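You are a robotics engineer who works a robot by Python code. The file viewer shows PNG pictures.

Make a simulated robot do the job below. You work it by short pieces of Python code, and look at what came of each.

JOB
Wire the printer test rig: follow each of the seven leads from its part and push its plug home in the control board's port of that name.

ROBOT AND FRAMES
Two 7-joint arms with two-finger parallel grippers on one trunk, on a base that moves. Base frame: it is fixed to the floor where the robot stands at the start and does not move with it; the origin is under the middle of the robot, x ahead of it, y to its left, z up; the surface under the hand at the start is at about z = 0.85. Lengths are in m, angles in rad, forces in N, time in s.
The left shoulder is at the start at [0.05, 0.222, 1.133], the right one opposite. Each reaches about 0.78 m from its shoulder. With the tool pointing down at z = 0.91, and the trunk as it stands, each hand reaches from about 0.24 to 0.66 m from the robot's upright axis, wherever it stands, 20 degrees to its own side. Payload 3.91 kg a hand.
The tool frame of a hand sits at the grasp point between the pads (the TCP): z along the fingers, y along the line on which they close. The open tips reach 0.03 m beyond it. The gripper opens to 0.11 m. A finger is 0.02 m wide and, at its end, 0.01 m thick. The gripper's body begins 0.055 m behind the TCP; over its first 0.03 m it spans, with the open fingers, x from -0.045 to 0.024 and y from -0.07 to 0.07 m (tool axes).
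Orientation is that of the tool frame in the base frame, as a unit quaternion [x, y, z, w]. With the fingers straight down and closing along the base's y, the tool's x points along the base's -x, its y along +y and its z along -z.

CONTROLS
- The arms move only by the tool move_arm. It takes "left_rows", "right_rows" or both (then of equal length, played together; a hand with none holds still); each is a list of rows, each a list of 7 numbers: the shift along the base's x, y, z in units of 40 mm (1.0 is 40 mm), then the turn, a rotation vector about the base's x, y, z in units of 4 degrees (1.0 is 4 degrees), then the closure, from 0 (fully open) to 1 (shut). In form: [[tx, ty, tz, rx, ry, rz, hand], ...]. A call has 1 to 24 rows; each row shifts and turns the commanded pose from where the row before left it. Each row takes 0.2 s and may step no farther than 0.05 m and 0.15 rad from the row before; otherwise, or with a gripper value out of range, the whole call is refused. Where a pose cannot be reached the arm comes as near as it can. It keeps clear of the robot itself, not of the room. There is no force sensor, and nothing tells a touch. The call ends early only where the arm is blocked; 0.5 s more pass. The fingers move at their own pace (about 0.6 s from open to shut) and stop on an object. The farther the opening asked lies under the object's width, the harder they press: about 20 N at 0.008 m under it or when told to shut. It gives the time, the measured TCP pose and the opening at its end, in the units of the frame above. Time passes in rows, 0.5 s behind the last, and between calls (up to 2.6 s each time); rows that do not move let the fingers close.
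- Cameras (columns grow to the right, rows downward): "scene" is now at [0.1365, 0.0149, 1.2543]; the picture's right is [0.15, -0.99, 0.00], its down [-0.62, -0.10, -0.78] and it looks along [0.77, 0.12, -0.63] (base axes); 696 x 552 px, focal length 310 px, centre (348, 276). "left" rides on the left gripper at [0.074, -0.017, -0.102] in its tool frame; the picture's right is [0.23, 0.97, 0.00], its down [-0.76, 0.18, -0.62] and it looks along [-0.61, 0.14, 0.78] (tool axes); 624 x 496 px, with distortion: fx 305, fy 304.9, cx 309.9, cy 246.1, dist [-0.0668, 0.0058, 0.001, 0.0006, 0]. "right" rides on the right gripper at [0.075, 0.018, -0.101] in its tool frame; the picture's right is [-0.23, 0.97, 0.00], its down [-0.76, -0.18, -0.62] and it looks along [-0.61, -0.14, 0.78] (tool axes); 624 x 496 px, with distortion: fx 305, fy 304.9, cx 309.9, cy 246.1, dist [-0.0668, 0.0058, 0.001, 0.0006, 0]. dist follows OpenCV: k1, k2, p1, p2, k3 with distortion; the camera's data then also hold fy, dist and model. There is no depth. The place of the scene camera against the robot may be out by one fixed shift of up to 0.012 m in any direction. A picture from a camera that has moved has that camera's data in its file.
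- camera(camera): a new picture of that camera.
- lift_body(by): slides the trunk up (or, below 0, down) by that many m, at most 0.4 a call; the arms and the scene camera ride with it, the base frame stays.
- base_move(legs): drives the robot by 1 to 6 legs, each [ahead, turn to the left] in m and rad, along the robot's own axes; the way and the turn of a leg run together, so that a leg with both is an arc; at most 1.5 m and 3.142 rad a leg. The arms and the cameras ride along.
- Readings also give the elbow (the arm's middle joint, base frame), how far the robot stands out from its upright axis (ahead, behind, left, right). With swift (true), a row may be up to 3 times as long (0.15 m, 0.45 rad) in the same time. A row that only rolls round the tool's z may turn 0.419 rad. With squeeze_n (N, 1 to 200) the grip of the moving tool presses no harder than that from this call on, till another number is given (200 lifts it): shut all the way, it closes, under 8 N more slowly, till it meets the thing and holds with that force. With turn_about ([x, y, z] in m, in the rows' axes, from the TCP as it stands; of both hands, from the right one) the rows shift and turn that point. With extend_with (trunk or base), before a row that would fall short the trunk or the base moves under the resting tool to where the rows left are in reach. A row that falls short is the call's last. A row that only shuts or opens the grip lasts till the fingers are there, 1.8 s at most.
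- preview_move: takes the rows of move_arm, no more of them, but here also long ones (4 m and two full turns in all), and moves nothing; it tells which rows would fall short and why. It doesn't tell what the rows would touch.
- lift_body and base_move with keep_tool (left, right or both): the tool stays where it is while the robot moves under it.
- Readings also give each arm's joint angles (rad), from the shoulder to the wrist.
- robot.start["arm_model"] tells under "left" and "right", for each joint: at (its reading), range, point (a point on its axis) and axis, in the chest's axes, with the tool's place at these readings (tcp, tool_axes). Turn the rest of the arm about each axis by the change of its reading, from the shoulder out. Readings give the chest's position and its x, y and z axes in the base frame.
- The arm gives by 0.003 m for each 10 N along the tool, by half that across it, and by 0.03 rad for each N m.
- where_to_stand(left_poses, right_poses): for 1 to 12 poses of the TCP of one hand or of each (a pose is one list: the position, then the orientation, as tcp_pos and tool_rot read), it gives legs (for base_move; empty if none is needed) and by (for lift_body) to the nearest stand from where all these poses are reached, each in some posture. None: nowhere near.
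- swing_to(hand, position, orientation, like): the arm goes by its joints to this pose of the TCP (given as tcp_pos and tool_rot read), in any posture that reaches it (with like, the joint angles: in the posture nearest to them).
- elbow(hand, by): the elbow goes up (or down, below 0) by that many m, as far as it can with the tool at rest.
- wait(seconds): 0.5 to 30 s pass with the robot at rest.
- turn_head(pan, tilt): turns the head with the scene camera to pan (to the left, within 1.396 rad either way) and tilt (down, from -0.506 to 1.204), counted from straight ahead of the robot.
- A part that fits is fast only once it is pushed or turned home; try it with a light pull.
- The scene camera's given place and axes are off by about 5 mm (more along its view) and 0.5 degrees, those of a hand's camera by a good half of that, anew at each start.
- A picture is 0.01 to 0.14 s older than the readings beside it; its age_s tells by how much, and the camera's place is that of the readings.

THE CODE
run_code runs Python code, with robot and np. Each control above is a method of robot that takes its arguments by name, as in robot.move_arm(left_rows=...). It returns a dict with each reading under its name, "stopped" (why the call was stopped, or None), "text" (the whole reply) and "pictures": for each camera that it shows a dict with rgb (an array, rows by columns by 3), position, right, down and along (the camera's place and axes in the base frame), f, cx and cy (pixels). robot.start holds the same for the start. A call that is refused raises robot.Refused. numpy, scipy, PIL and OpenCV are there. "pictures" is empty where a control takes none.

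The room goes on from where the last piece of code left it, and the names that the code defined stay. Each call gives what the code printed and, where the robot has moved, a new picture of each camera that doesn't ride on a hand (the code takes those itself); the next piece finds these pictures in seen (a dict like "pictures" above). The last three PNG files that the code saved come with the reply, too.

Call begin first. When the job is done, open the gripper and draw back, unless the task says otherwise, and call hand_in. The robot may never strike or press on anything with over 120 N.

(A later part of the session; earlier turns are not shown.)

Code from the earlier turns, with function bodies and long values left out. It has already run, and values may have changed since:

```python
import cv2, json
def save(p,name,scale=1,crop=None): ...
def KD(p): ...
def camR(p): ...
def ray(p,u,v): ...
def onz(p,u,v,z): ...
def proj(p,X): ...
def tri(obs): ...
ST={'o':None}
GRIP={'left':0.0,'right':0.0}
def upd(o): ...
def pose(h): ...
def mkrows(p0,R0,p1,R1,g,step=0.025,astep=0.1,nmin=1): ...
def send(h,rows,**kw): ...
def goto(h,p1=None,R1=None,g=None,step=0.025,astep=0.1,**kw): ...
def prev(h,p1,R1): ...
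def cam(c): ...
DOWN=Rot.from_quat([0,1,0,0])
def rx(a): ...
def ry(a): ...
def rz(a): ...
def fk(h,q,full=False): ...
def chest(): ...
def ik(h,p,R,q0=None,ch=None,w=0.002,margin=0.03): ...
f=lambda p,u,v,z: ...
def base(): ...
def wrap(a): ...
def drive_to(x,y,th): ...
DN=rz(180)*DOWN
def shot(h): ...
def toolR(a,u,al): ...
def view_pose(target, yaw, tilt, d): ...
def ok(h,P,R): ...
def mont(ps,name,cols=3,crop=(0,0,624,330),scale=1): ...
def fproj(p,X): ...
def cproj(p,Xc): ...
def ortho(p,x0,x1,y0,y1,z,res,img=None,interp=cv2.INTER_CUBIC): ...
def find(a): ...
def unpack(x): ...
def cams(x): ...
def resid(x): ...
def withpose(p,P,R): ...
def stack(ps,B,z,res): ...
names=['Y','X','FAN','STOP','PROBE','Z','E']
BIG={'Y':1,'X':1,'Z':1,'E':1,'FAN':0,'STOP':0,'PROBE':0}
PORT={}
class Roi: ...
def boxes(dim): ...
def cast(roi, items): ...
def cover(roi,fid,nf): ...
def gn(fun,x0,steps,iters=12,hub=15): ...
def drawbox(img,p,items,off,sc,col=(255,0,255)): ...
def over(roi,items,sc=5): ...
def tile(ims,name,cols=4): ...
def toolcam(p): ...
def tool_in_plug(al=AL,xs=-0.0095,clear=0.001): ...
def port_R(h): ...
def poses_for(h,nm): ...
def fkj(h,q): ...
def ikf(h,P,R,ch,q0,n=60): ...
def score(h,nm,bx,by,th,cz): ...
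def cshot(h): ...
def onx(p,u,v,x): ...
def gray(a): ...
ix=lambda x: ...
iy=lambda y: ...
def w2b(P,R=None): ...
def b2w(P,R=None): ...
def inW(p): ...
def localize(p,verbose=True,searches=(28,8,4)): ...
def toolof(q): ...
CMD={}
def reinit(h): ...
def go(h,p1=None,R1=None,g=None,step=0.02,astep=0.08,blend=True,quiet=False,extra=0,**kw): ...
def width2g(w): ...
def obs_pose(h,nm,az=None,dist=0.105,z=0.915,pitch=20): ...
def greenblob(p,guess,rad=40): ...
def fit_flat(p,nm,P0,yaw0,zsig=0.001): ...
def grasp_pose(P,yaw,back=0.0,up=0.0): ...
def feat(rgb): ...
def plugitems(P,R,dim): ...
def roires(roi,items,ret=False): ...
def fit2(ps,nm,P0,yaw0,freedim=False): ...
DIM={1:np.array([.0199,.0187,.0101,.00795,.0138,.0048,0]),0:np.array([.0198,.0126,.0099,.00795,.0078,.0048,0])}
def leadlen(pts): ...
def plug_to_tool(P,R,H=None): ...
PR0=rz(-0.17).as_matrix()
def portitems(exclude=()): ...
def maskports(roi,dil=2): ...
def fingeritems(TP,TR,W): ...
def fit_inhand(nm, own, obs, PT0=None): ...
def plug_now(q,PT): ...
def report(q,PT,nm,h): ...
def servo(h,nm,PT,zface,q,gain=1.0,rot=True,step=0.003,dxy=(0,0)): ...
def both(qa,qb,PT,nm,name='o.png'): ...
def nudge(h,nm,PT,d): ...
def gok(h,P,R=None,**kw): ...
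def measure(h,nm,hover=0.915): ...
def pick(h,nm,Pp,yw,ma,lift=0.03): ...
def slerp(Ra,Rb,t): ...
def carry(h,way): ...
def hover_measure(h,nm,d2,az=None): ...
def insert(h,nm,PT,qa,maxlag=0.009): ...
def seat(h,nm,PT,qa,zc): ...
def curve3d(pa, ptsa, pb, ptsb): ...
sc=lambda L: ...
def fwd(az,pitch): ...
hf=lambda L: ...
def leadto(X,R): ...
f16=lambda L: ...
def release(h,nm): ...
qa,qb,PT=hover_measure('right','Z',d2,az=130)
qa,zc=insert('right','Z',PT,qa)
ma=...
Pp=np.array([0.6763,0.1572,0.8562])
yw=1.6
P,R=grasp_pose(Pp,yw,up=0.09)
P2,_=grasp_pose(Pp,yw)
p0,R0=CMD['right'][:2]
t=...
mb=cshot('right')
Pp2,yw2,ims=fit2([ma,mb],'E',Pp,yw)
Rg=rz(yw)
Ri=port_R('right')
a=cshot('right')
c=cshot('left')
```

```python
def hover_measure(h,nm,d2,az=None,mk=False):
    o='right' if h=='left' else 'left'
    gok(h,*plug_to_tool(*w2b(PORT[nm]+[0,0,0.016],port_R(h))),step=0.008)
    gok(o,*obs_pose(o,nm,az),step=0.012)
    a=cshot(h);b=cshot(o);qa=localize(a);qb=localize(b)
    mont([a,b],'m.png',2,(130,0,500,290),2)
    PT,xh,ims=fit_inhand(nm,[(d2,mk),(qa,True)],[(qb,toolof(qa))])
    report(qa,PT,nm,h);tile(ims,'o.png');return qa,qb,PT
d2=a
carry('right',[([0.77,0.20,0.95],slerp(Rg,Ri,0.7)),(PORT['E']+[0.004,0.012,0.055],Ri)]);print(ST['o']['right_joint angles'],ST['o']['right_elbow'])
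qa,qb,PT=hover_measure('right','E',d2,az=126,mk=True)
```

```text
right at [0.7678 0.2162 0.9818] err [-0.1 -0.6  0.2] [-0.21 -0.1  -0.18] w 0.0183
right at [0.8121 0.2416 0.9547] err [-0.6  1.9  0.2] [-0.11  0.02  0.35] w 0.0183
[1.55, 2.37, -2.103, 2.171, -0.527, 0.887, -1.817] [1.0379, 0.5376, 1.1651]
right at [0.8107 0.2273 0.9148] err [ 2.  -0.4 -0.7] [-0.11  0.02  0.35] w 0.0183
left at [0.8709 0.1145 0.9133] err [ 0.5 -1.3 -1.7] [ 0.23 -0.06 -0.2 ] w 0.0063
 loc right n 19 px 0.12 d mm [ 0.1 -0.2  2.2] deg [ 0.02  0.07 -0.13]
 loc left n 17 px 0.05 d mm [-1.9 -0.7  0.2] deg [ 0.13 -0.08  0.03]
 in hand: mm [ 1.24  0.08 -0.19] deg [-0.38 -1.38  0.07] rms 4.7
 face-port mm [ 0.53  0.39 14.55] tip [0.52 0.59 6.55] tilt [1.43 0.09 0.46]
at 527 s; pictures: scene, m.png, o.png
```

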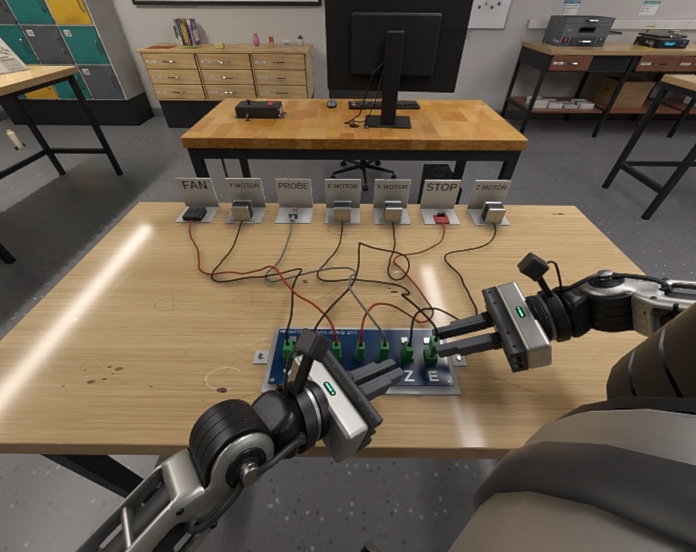

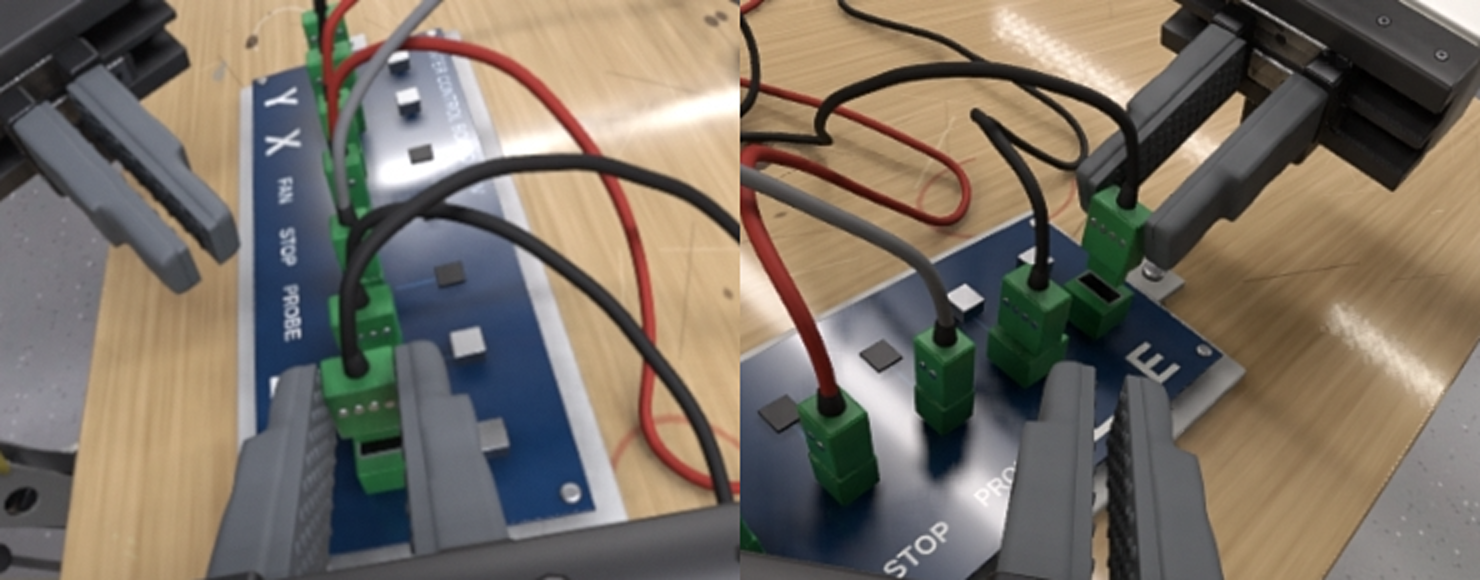

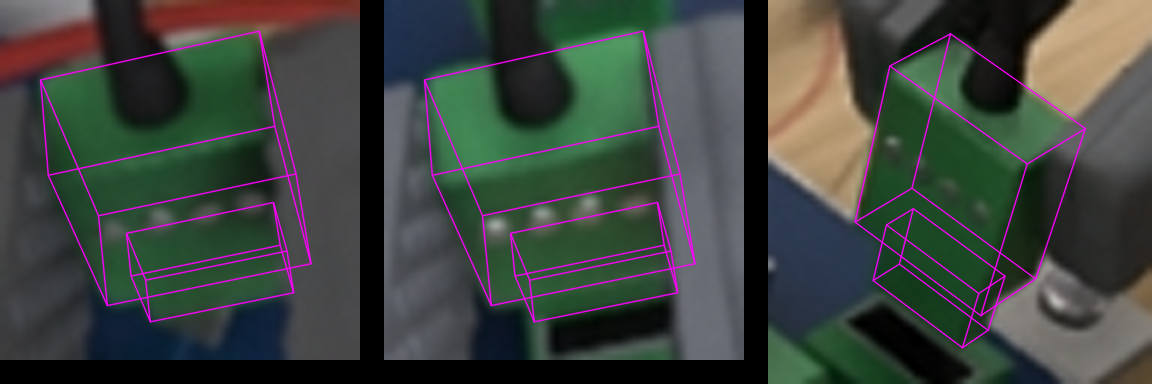

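```python
qa,zc=insert('right','E',PT,qa)
```

```text
face-port mm [ 0.12 -1.04 10.68] tip [ 0.12 -1.02  2.68] tilt [ 0.1   0.04 -0.18]
 face-port mm [-0.5   0.75 11.06] tip [-0.5   0.76  3.06] tilt [ 0.06 -0.04 -0.08]
 face-port mm [-0.53  1.09 10.21] tip [-0.52  1.11  2.21] tilt [ 0.14 -0.04 -0.09]
 face-port mm [ 1.06 -1.19  8.45] tip [ 1.05 -1.19  0.45] tilt [-0.01  0.03 -0.1 ]
 face-port mm [ 0.9  -0.89  8.87] tip [ 0.9  -0.89  0.87] tilt [-0.   -0.01 -0.09]
push
 face-port mm [0.68 0.43 8.64] tip [0.68 0.45 0.64] tilt [ 0.14  0.04 -0.11]
 face-port mm [0.9  0.14 7.11] tip [ 0.88  0.14 -0.89] tilt [-0.02  0.09 -0.12]
 face-port mm [0.41 0.12 6.14] tip [ 0.4   0.1  -1.86] tilt [-0.15  0.03  0.  ]
 face-port mm [ 0.18 -0.05  4.38] tip [ 0.16 -0.1  -3.62] tilt [-0.34  0.09 -0.09]
 face-port mm [ 0.1  -0.01  3.45] tip [ 0.08 -0.07 -4.55] tilt [-0.41  0.08 -0.11]
 face-port mm [ 0.2  -0.43  0.77] tip [ 0.19 -0.48 -7.23] tilt [-0.42  0.07 -0.09]
 face-port mm [ 0.19 -0.39 -0.83] tip [ 0.19 -0.45 -8.83] tilt [-0.38  0.04 -0.12]
lag mm 4.297188967405484
 loc left n 18 px 0.05 d mm [-1.8  1.4  0.1] deg [ 0.11 -0.09 -0.06]
at 535 s; pictures: scene, o.png
```

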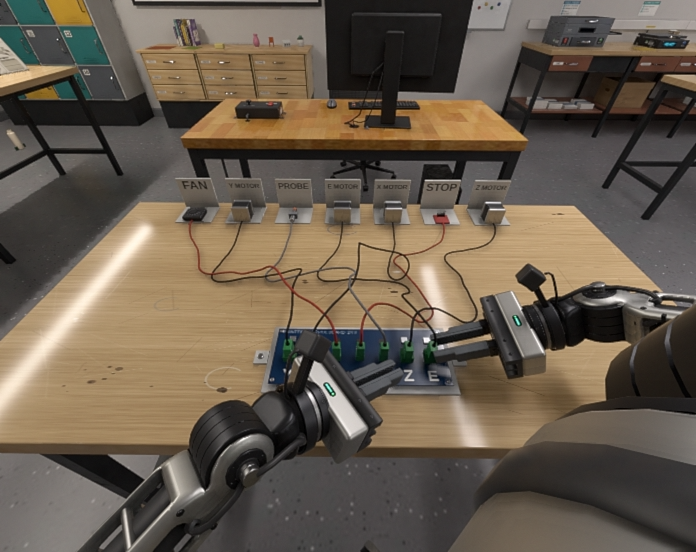

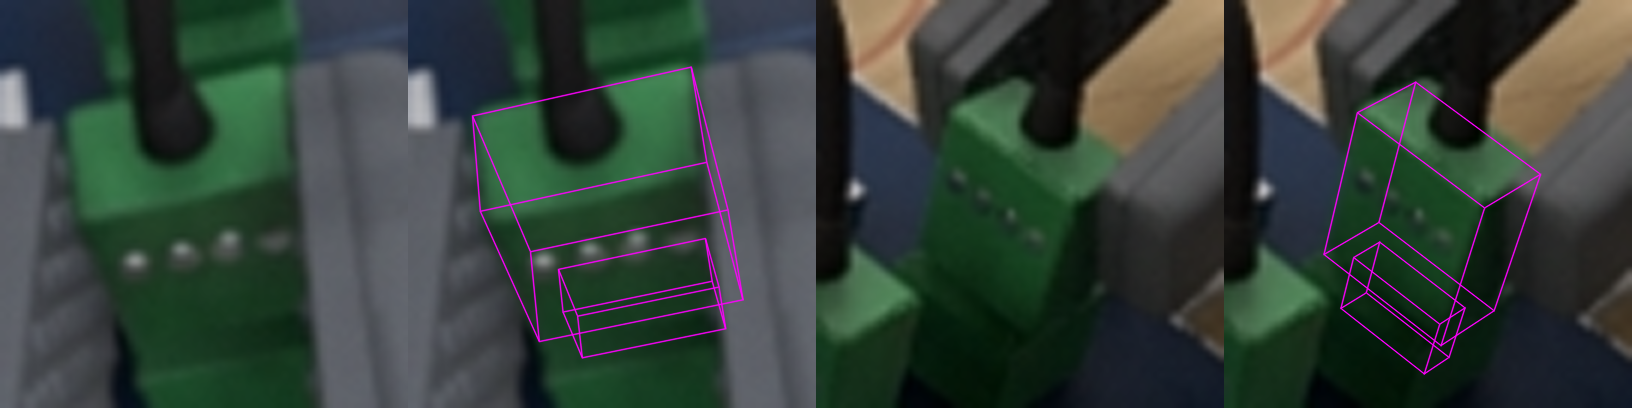

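```python
g_=seat('right','E',PT,qa,zc)
qb=localize(cshot('left'));qa=localize(cshot('right'));both(qa,qb,PT,'E')
```

```text
face-port mm [ 0.28 -0.54 -1.08] tip [ 0.26 -0.63 -9.08] tilt [-0.61  0.14 -0.11]
pull
 face-port mm [ 0.08 -0.19 -0.6 ] tip [ 0.1  -0.11 -8.6 ] tilt [ 0.54 -0.16 -0.16]
 face-port mm [ 0.18 -0.54 -0.06] tip [ 0.19 -0.51 -8.06] tilt [ 0.26 -0.02 -0.09]
seated False
 loc left n 17 px 0.06 d mm [0.1 0.7 0.8] deg [ 0.08 -0.2  -0.02]
 loc right n 23 px 0.09 d mm [-1.   0.2  0.6] deg [ 0.09 -0.03 -0.07]
at 537 s; pictures: scene, o.png
```

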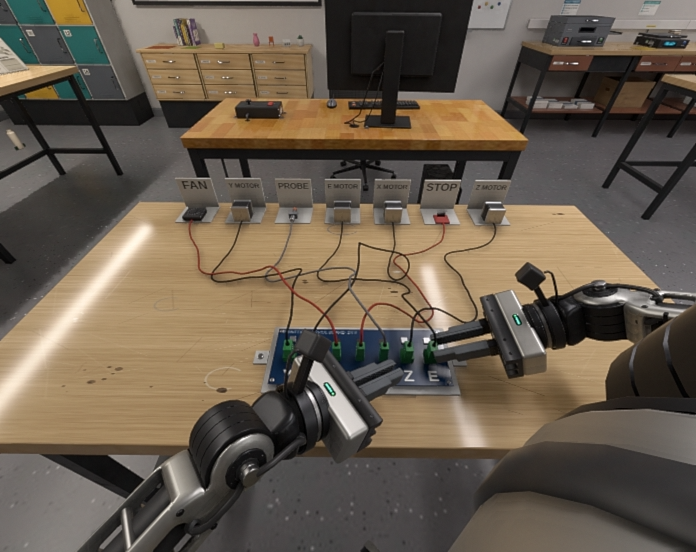

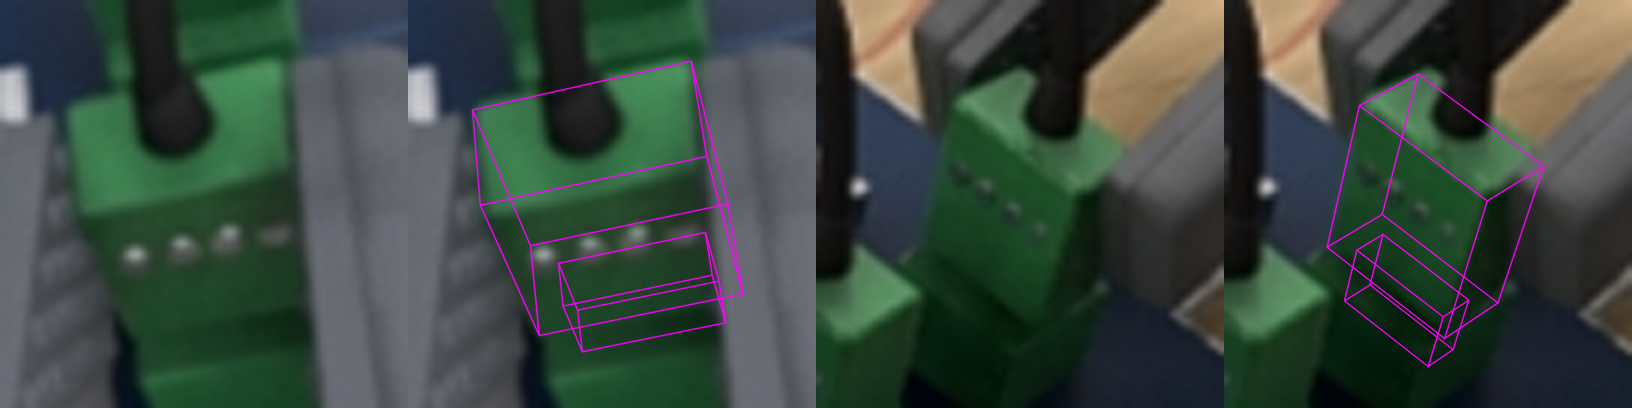

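```python
ims=[]
def obsimg():
    q=localize(cshot('left'),False);return over(Roi(q,PORT['E']+[0,0,0.01],34),[],6)
ims.append(obsimg())
for k in range(4):
    qa=nudge('right','E',PT,[0,0,-0.002])
    if k in(1,3):ims.append(obsimg())
print('unload');qa=nudge('right','E',PT,[0,0,0.005]);ims.append(obsimg())
tile(ims,'o.png');print(CMD['right'][0],toolof(qa)[0],pose('right')[0])
```

```text
face-port mm [ 0.23 -0.56 -0.12] tip [ 0.22 -0.6  -8.12] tilt [-0.29  0.08 -0.1 ]
 face-port mm [ 0.33 -0.59 -0.87] tip [ 0.32 -0.67 -8.87] tilt [-0.59  0.1  -0.12]
 face-port mm [ 0.29 -0.49 -0.98] tip [ 0.27 -0.59 -8.98] tilt [-0.72  0.14 -0.14]
 face-port mm [ 0.35 -0.73 -1.41] tip [ 0.34 -0.88 -9.41] tilt [-1.11  0.06 -0.04]
unload
 face-port mm [ 0.24 -0.45 -1.07] tip [ 0.25 -0.51 -9.07] tilt [-0.47 -0.1   0.04]
[0.8085 0.2283 0.898 ] [0.8091 0.2282 0.8988] [0.8089 0.2289 0.8996]
at 541 s; pictures: scene, o.png
```

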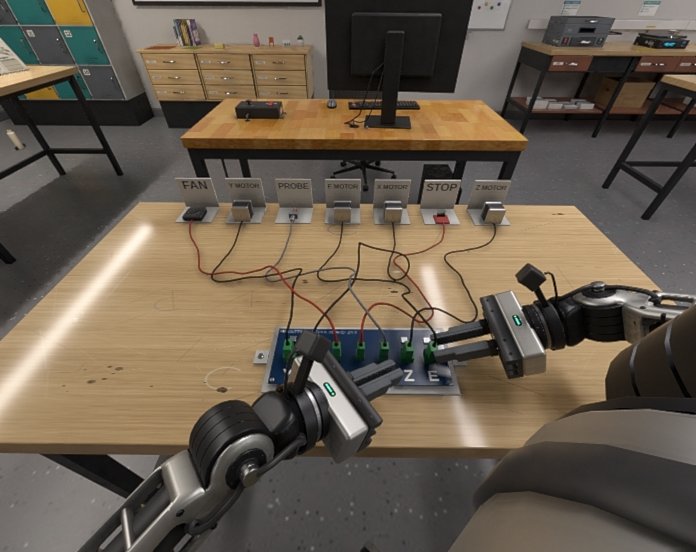

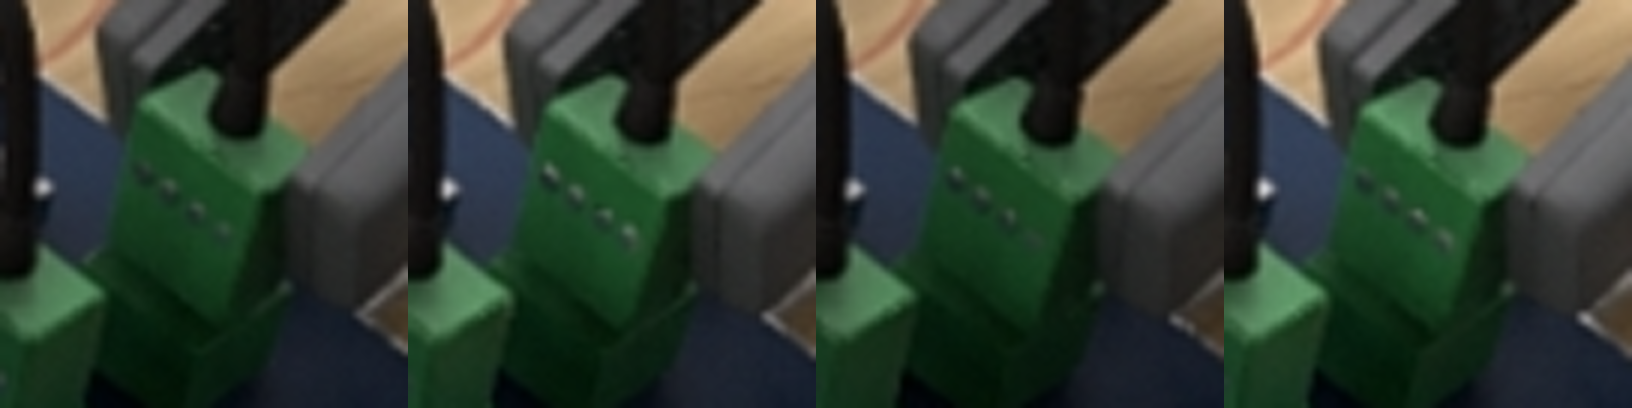

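```python
release('right','E')
gok('right',[0.79,0.31,0.99])
gok('right',[0.76,0.40,1.03],rz(-90)*DN)
FV=[cshot('left')]
for P,az,pt in (([0.885,0.06,0.915],140,10),([0.885,0.0,0.915],140,10),([0.885,-0.06,0.915],140,10)):
    gok('left',P,fwd(az,pt),step=0.012);FV.append(cshot('left'))
FQ=[localize(p) for p in FV]
mont(FV,'m.png',2,(60,0,560,290),1.7)
```

```text
right at [0.8079 0.2283 0.8983] err [-0.6  0.   0.3] [ 0.36 -0.1   0.08] w 0.031
right at [0.8095 0.2552 0.91  ] err [ 0.8 -0.6  0. ] [ 0.36  0.04 -0.01] w 0.031
right at [0.8154 0.2758 0.9492] err [ 1.7  0.  -0.8] [ 0.36 -0.1   0.08] w 0.031
right at [0.7902 0.3093 0.9899] err [ 0.2 -0.7 -0.1] [ 0.3  -0.08  0.07] w 0.031
right at [0.7596 0.4004 1.0303] err [-0.4  0.4  0.3] [-0.24 -0.08 -0.16] w 0.031
left at [0.8879 0.0601 0.9139] err [ 2.9  0.1 -1.1] [-0.05 -0.17 -0.  ] w 0.0063
left at [0.8856 0.001  0.9154] err [0.6 1.  0.4] [ 0.05 -0.12  0.05] w 0.0063
left at [ 0.8837 -0.0614  0.9156] err [-1.3 -1.4  0.6] [ 0.12  0.02 -0.11] w 0.0063
 loc left n 19 px 0.05 d mm [0.3 0.3 1. ] deg [ 0.1  -0.12 -0.01]
 loc left n 22 px 0.05 d mm [-1.4 -1.1  2.2] deg [ 0.09 -0.18 -0.31]
 loc left n 23 px 0.07 d mm [-1.4  0.8  2.4] deg [ 0.21 -0.1  -0.01]
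 loc left n 17 px 0.12 d mm [-2.   0.6  1.2] deg [-0.01 -0.1  -0.2 ]
at 554 s; pictures: scene, m.png
```

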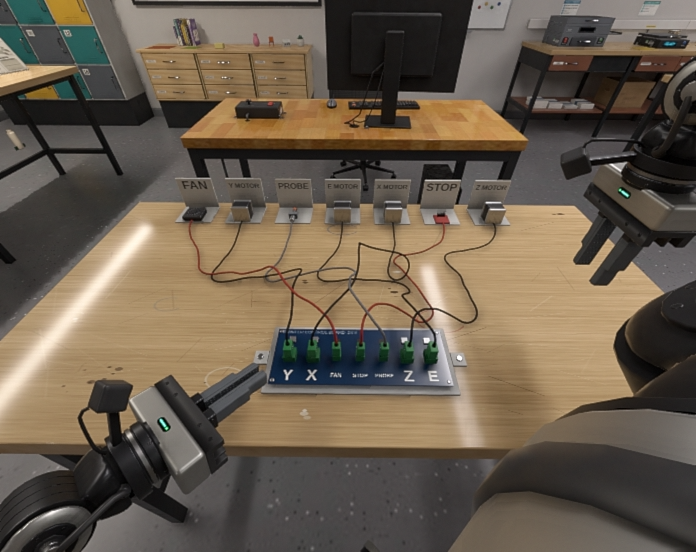

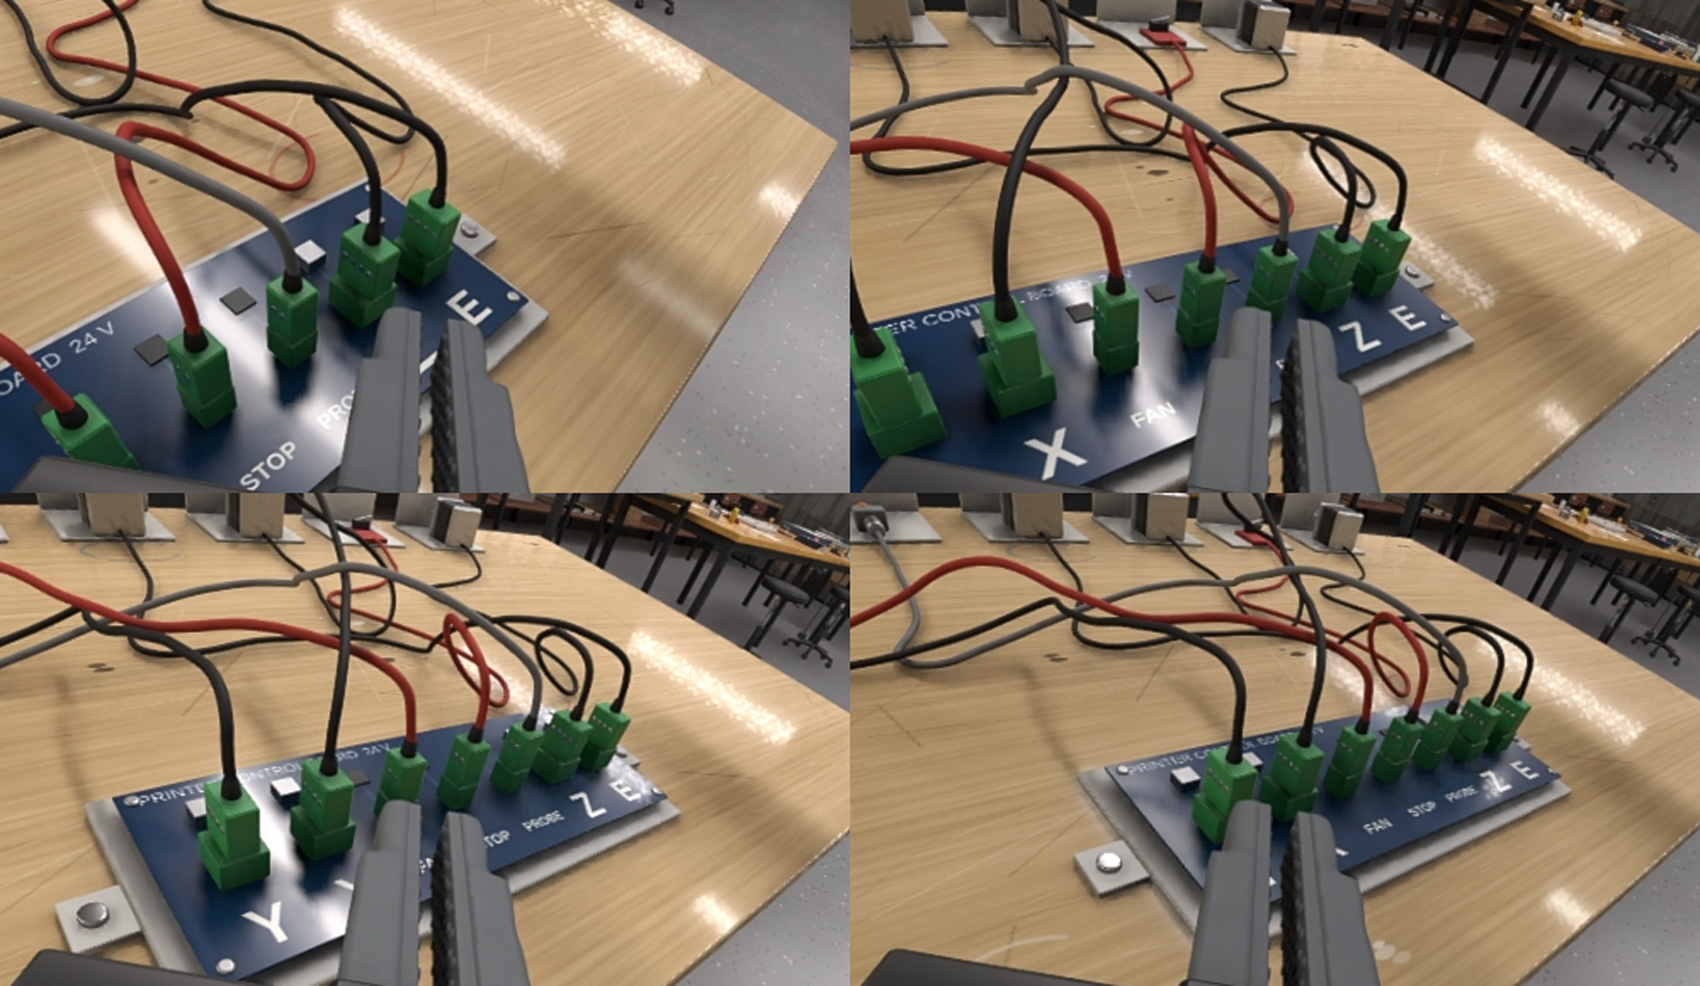

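```python
def gapfit(nm,qs):
    dim=DIM[BIG[nm]];Rp=port_R('left');w=0.0094 if BIG[nm] else 0.0064
    rois=[]
    for q in qs:
        u,v=fproj(q,PORT[nm]+[0,0,0.005])
        if not(30<u<590 and 30<v<255):continue
        TP,TR=toolof(q);r_=Roi(q,PORT[nm]+[0,0,0.004],40)
        occ=[(TP,TR.as_matrix(),(-.012,-.02,-.06),(.012,.02,.032))]
        for n_ in names:
            if n_!=nm:
                w_=0.0097 if BIG[n_] else 0.0067
                occ+=[(PORT[n_],PR0,(-w_,-w_,-0.0135),(w_,w_,0)),(PORT[n_],PR0,(-w_,-.0055,0),(w_,.0055,0.021))]
        m=cv2.resize((cast(r_,occ)>=0).astype(np.float32),r_.f.shape[::-1],interpolation=cv2.INTER_AREA)>0.01
        r_.m&=~(cv2.dilate(m.astype(np.uint8),np.ones((3,3),np.uint8))>0);rois.append(r_)
    def items(x):
        it=plugitems(PORT[nm]+[x[1],x[2],x[0]],Rp,dim)
        return [it[0],(PORT[nm]+[x[1],x[2],0],PR0,(-w,-w,-0.0132),(w,w,0)),it[2]]
    fun=lambda x:np.concatenate([roires(r_,items(x)) for r_ in rois]+[np.repeat(x[1:]/0.0003*8,8)])
    x,e=gn(fun,[0.0003,0,0],[2e-4]*3,12)
    print(nm,'views',len(rois),'gap mm %.2f'%(x[0]*1000),(x[1:]*1000).round(2),'rms %.1f'%e)
    r_=min(rois,key=lambda r_:np.linalg.norm(r_.o-PORT[nm])+0.1*(1-r_.m.mean()))
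    im=over(r_,[],5);return (255*(im/255.)**0.7).astype(np.uint8)
tile([gapfit(n_,FQ) for n_ in names],'o.png')
```

```text
Y views 3 gap mm -0.28 [-0.05 -0.01] rms 5.3
X views 3 gap mm -0.01 [-0.11  0.13] rms 4.0
FAN views 3 gap mm 0.13 [-0.11  0.05] rms 3.8
STOP views 4 gap mm 0.25 [ 0.14 -0.  ] rms 3.9
PROBE views 4 gap mm -0.18 [-0.16  0.05] rms 3.8
Z views 4 gap mm -0.40 [-0.18  0.09] rms 3.6
E views 4 gap mm -0.42 [-0.1   0.41] rms 3.6
at 554 s; pictures: o.png
```

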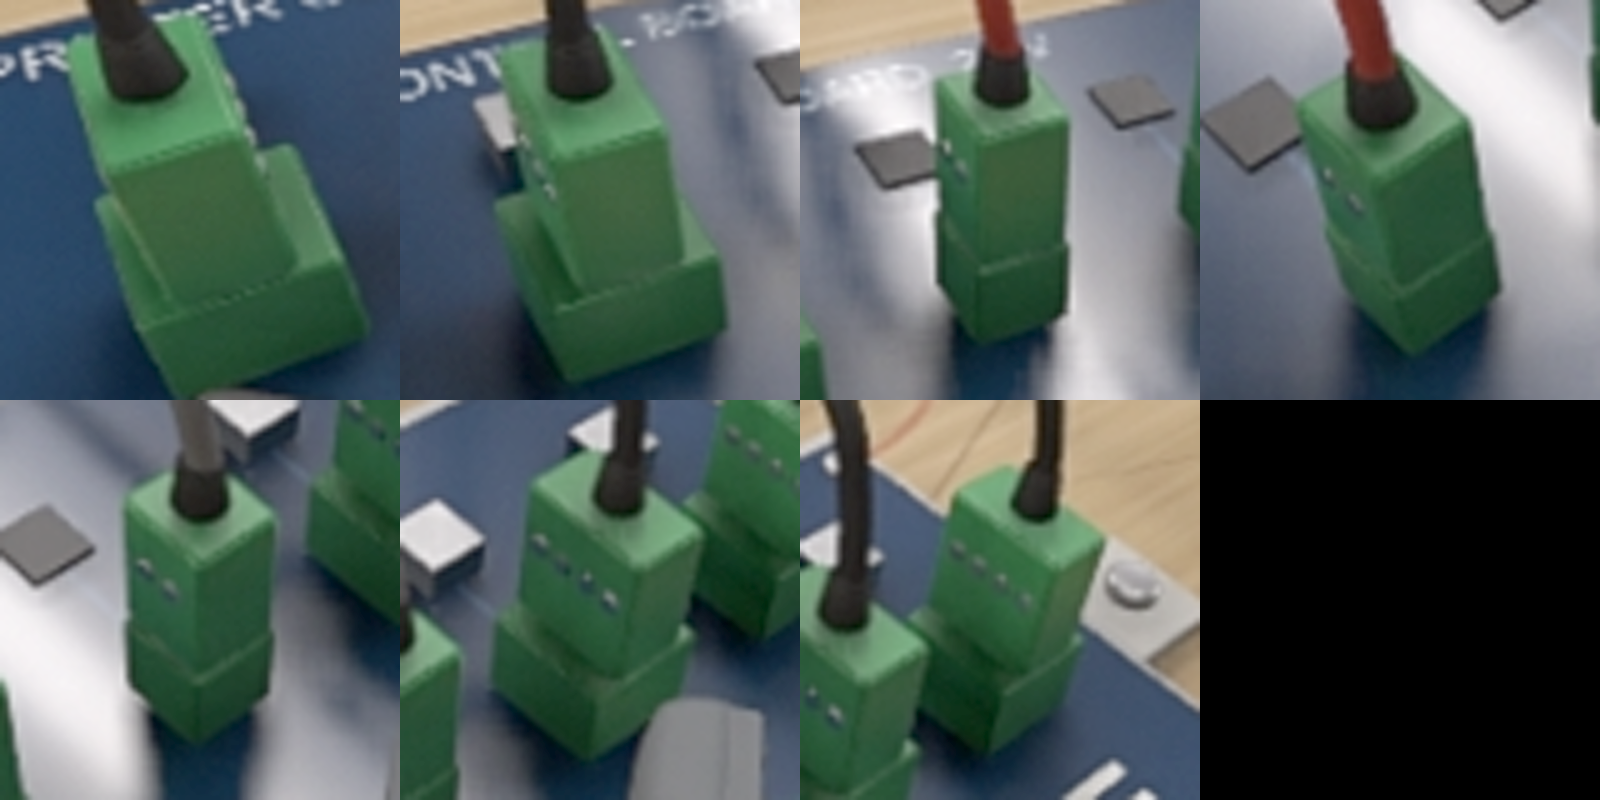

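```python
gok('left',[0.93,-0.11,0.97],fwd(140,20))
go('left',g=0.0,extra=3);go('right',g=0.0,extra=3)
q0=localize(cshot('left'))
upd(robot.wait(seconds=8))
q1=localize(cshot('left'))
tile([over(Roi(q,PORT['STOP']+[0,0,0.01],130),[],3) for q in(q0,q1)],'o.png')
gok('left',[1.0,-0.22,1.05],fwd(150,50))
gok('right',[0.80,0.45,1.08])
s=cam('scene');save(s,'s.png',3,(100,170,600,410));print(ST['o']['left_width'],ST['o']['right_width'])
```

```text
left at [ 0.9286 -0.1104  0.97  ] err [-1.4 -0.4  0. ] [0.23 0.17 0.07] w 0.0063
left at [ 0.9285 -0.1103  0.97  ] err [-1.3 -0.2  0. ] [0.19 0.14 0.06] w 0.1098
right at [0.7597 0.4003 1.0302] err [-0.2  0.2  0.1] [-0.2  -0.07 -0.14] w 0.11
 loc left n 26 px 0.06 d mm [-0.9 -0.5  1.7] deg [ 0.06  0.01 -0.01]
 loc left n 26 px 0.06 d mm [-0.8 -0.5  1.7] deg [ 0.06  0.01 -0.01]
left at [ 0.9996 -0.2185  1.0496] err [-0.4  1.5 -0.4] [ 0.18  0.16 -0.14] w 0.1098
right at [0.7991 0.4512 1.0794] err [-0.9  1.2 -0.6] [-0.17  0.11 -0.11] w 0.11
0.1098 0.11
at 570 s; pictures: scene, o.png, s.png
```

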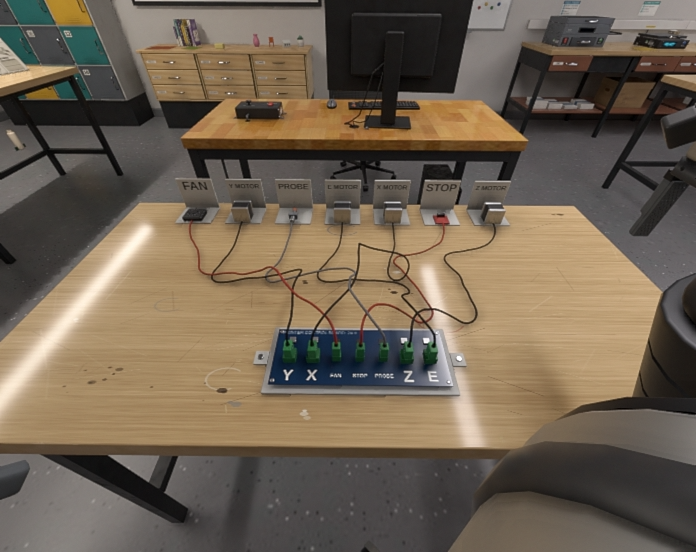

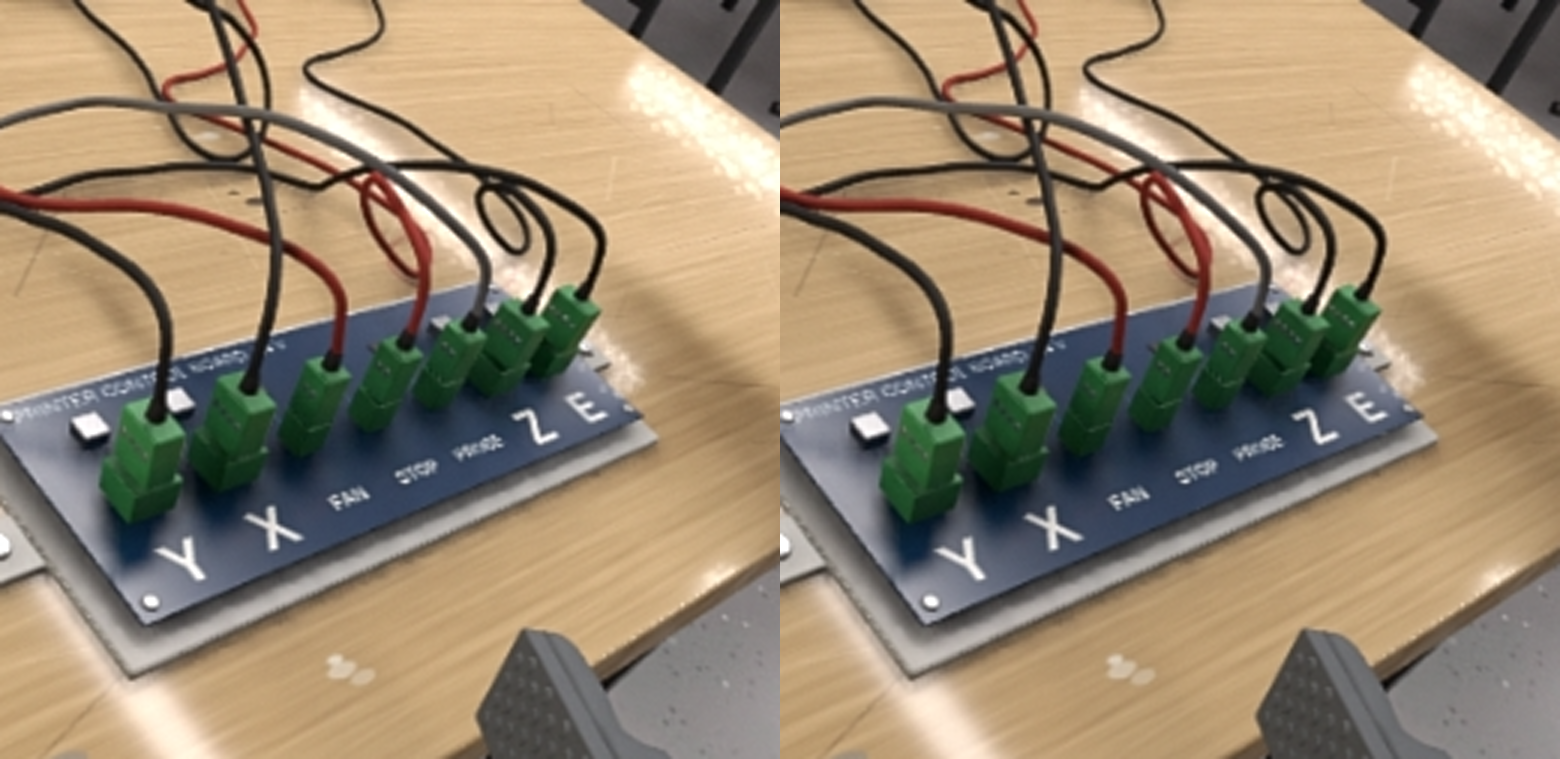

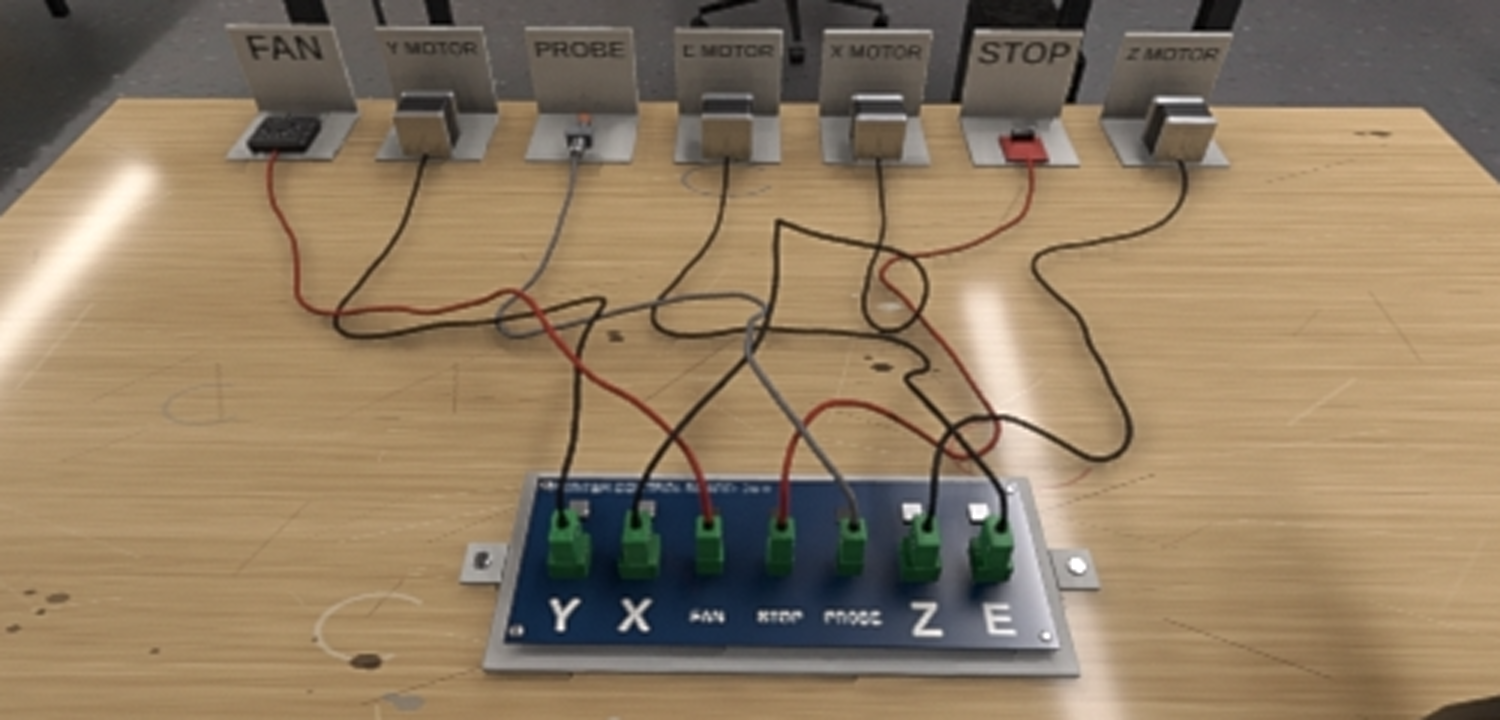

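Request:
hand_in()

```text
Handed in.
```

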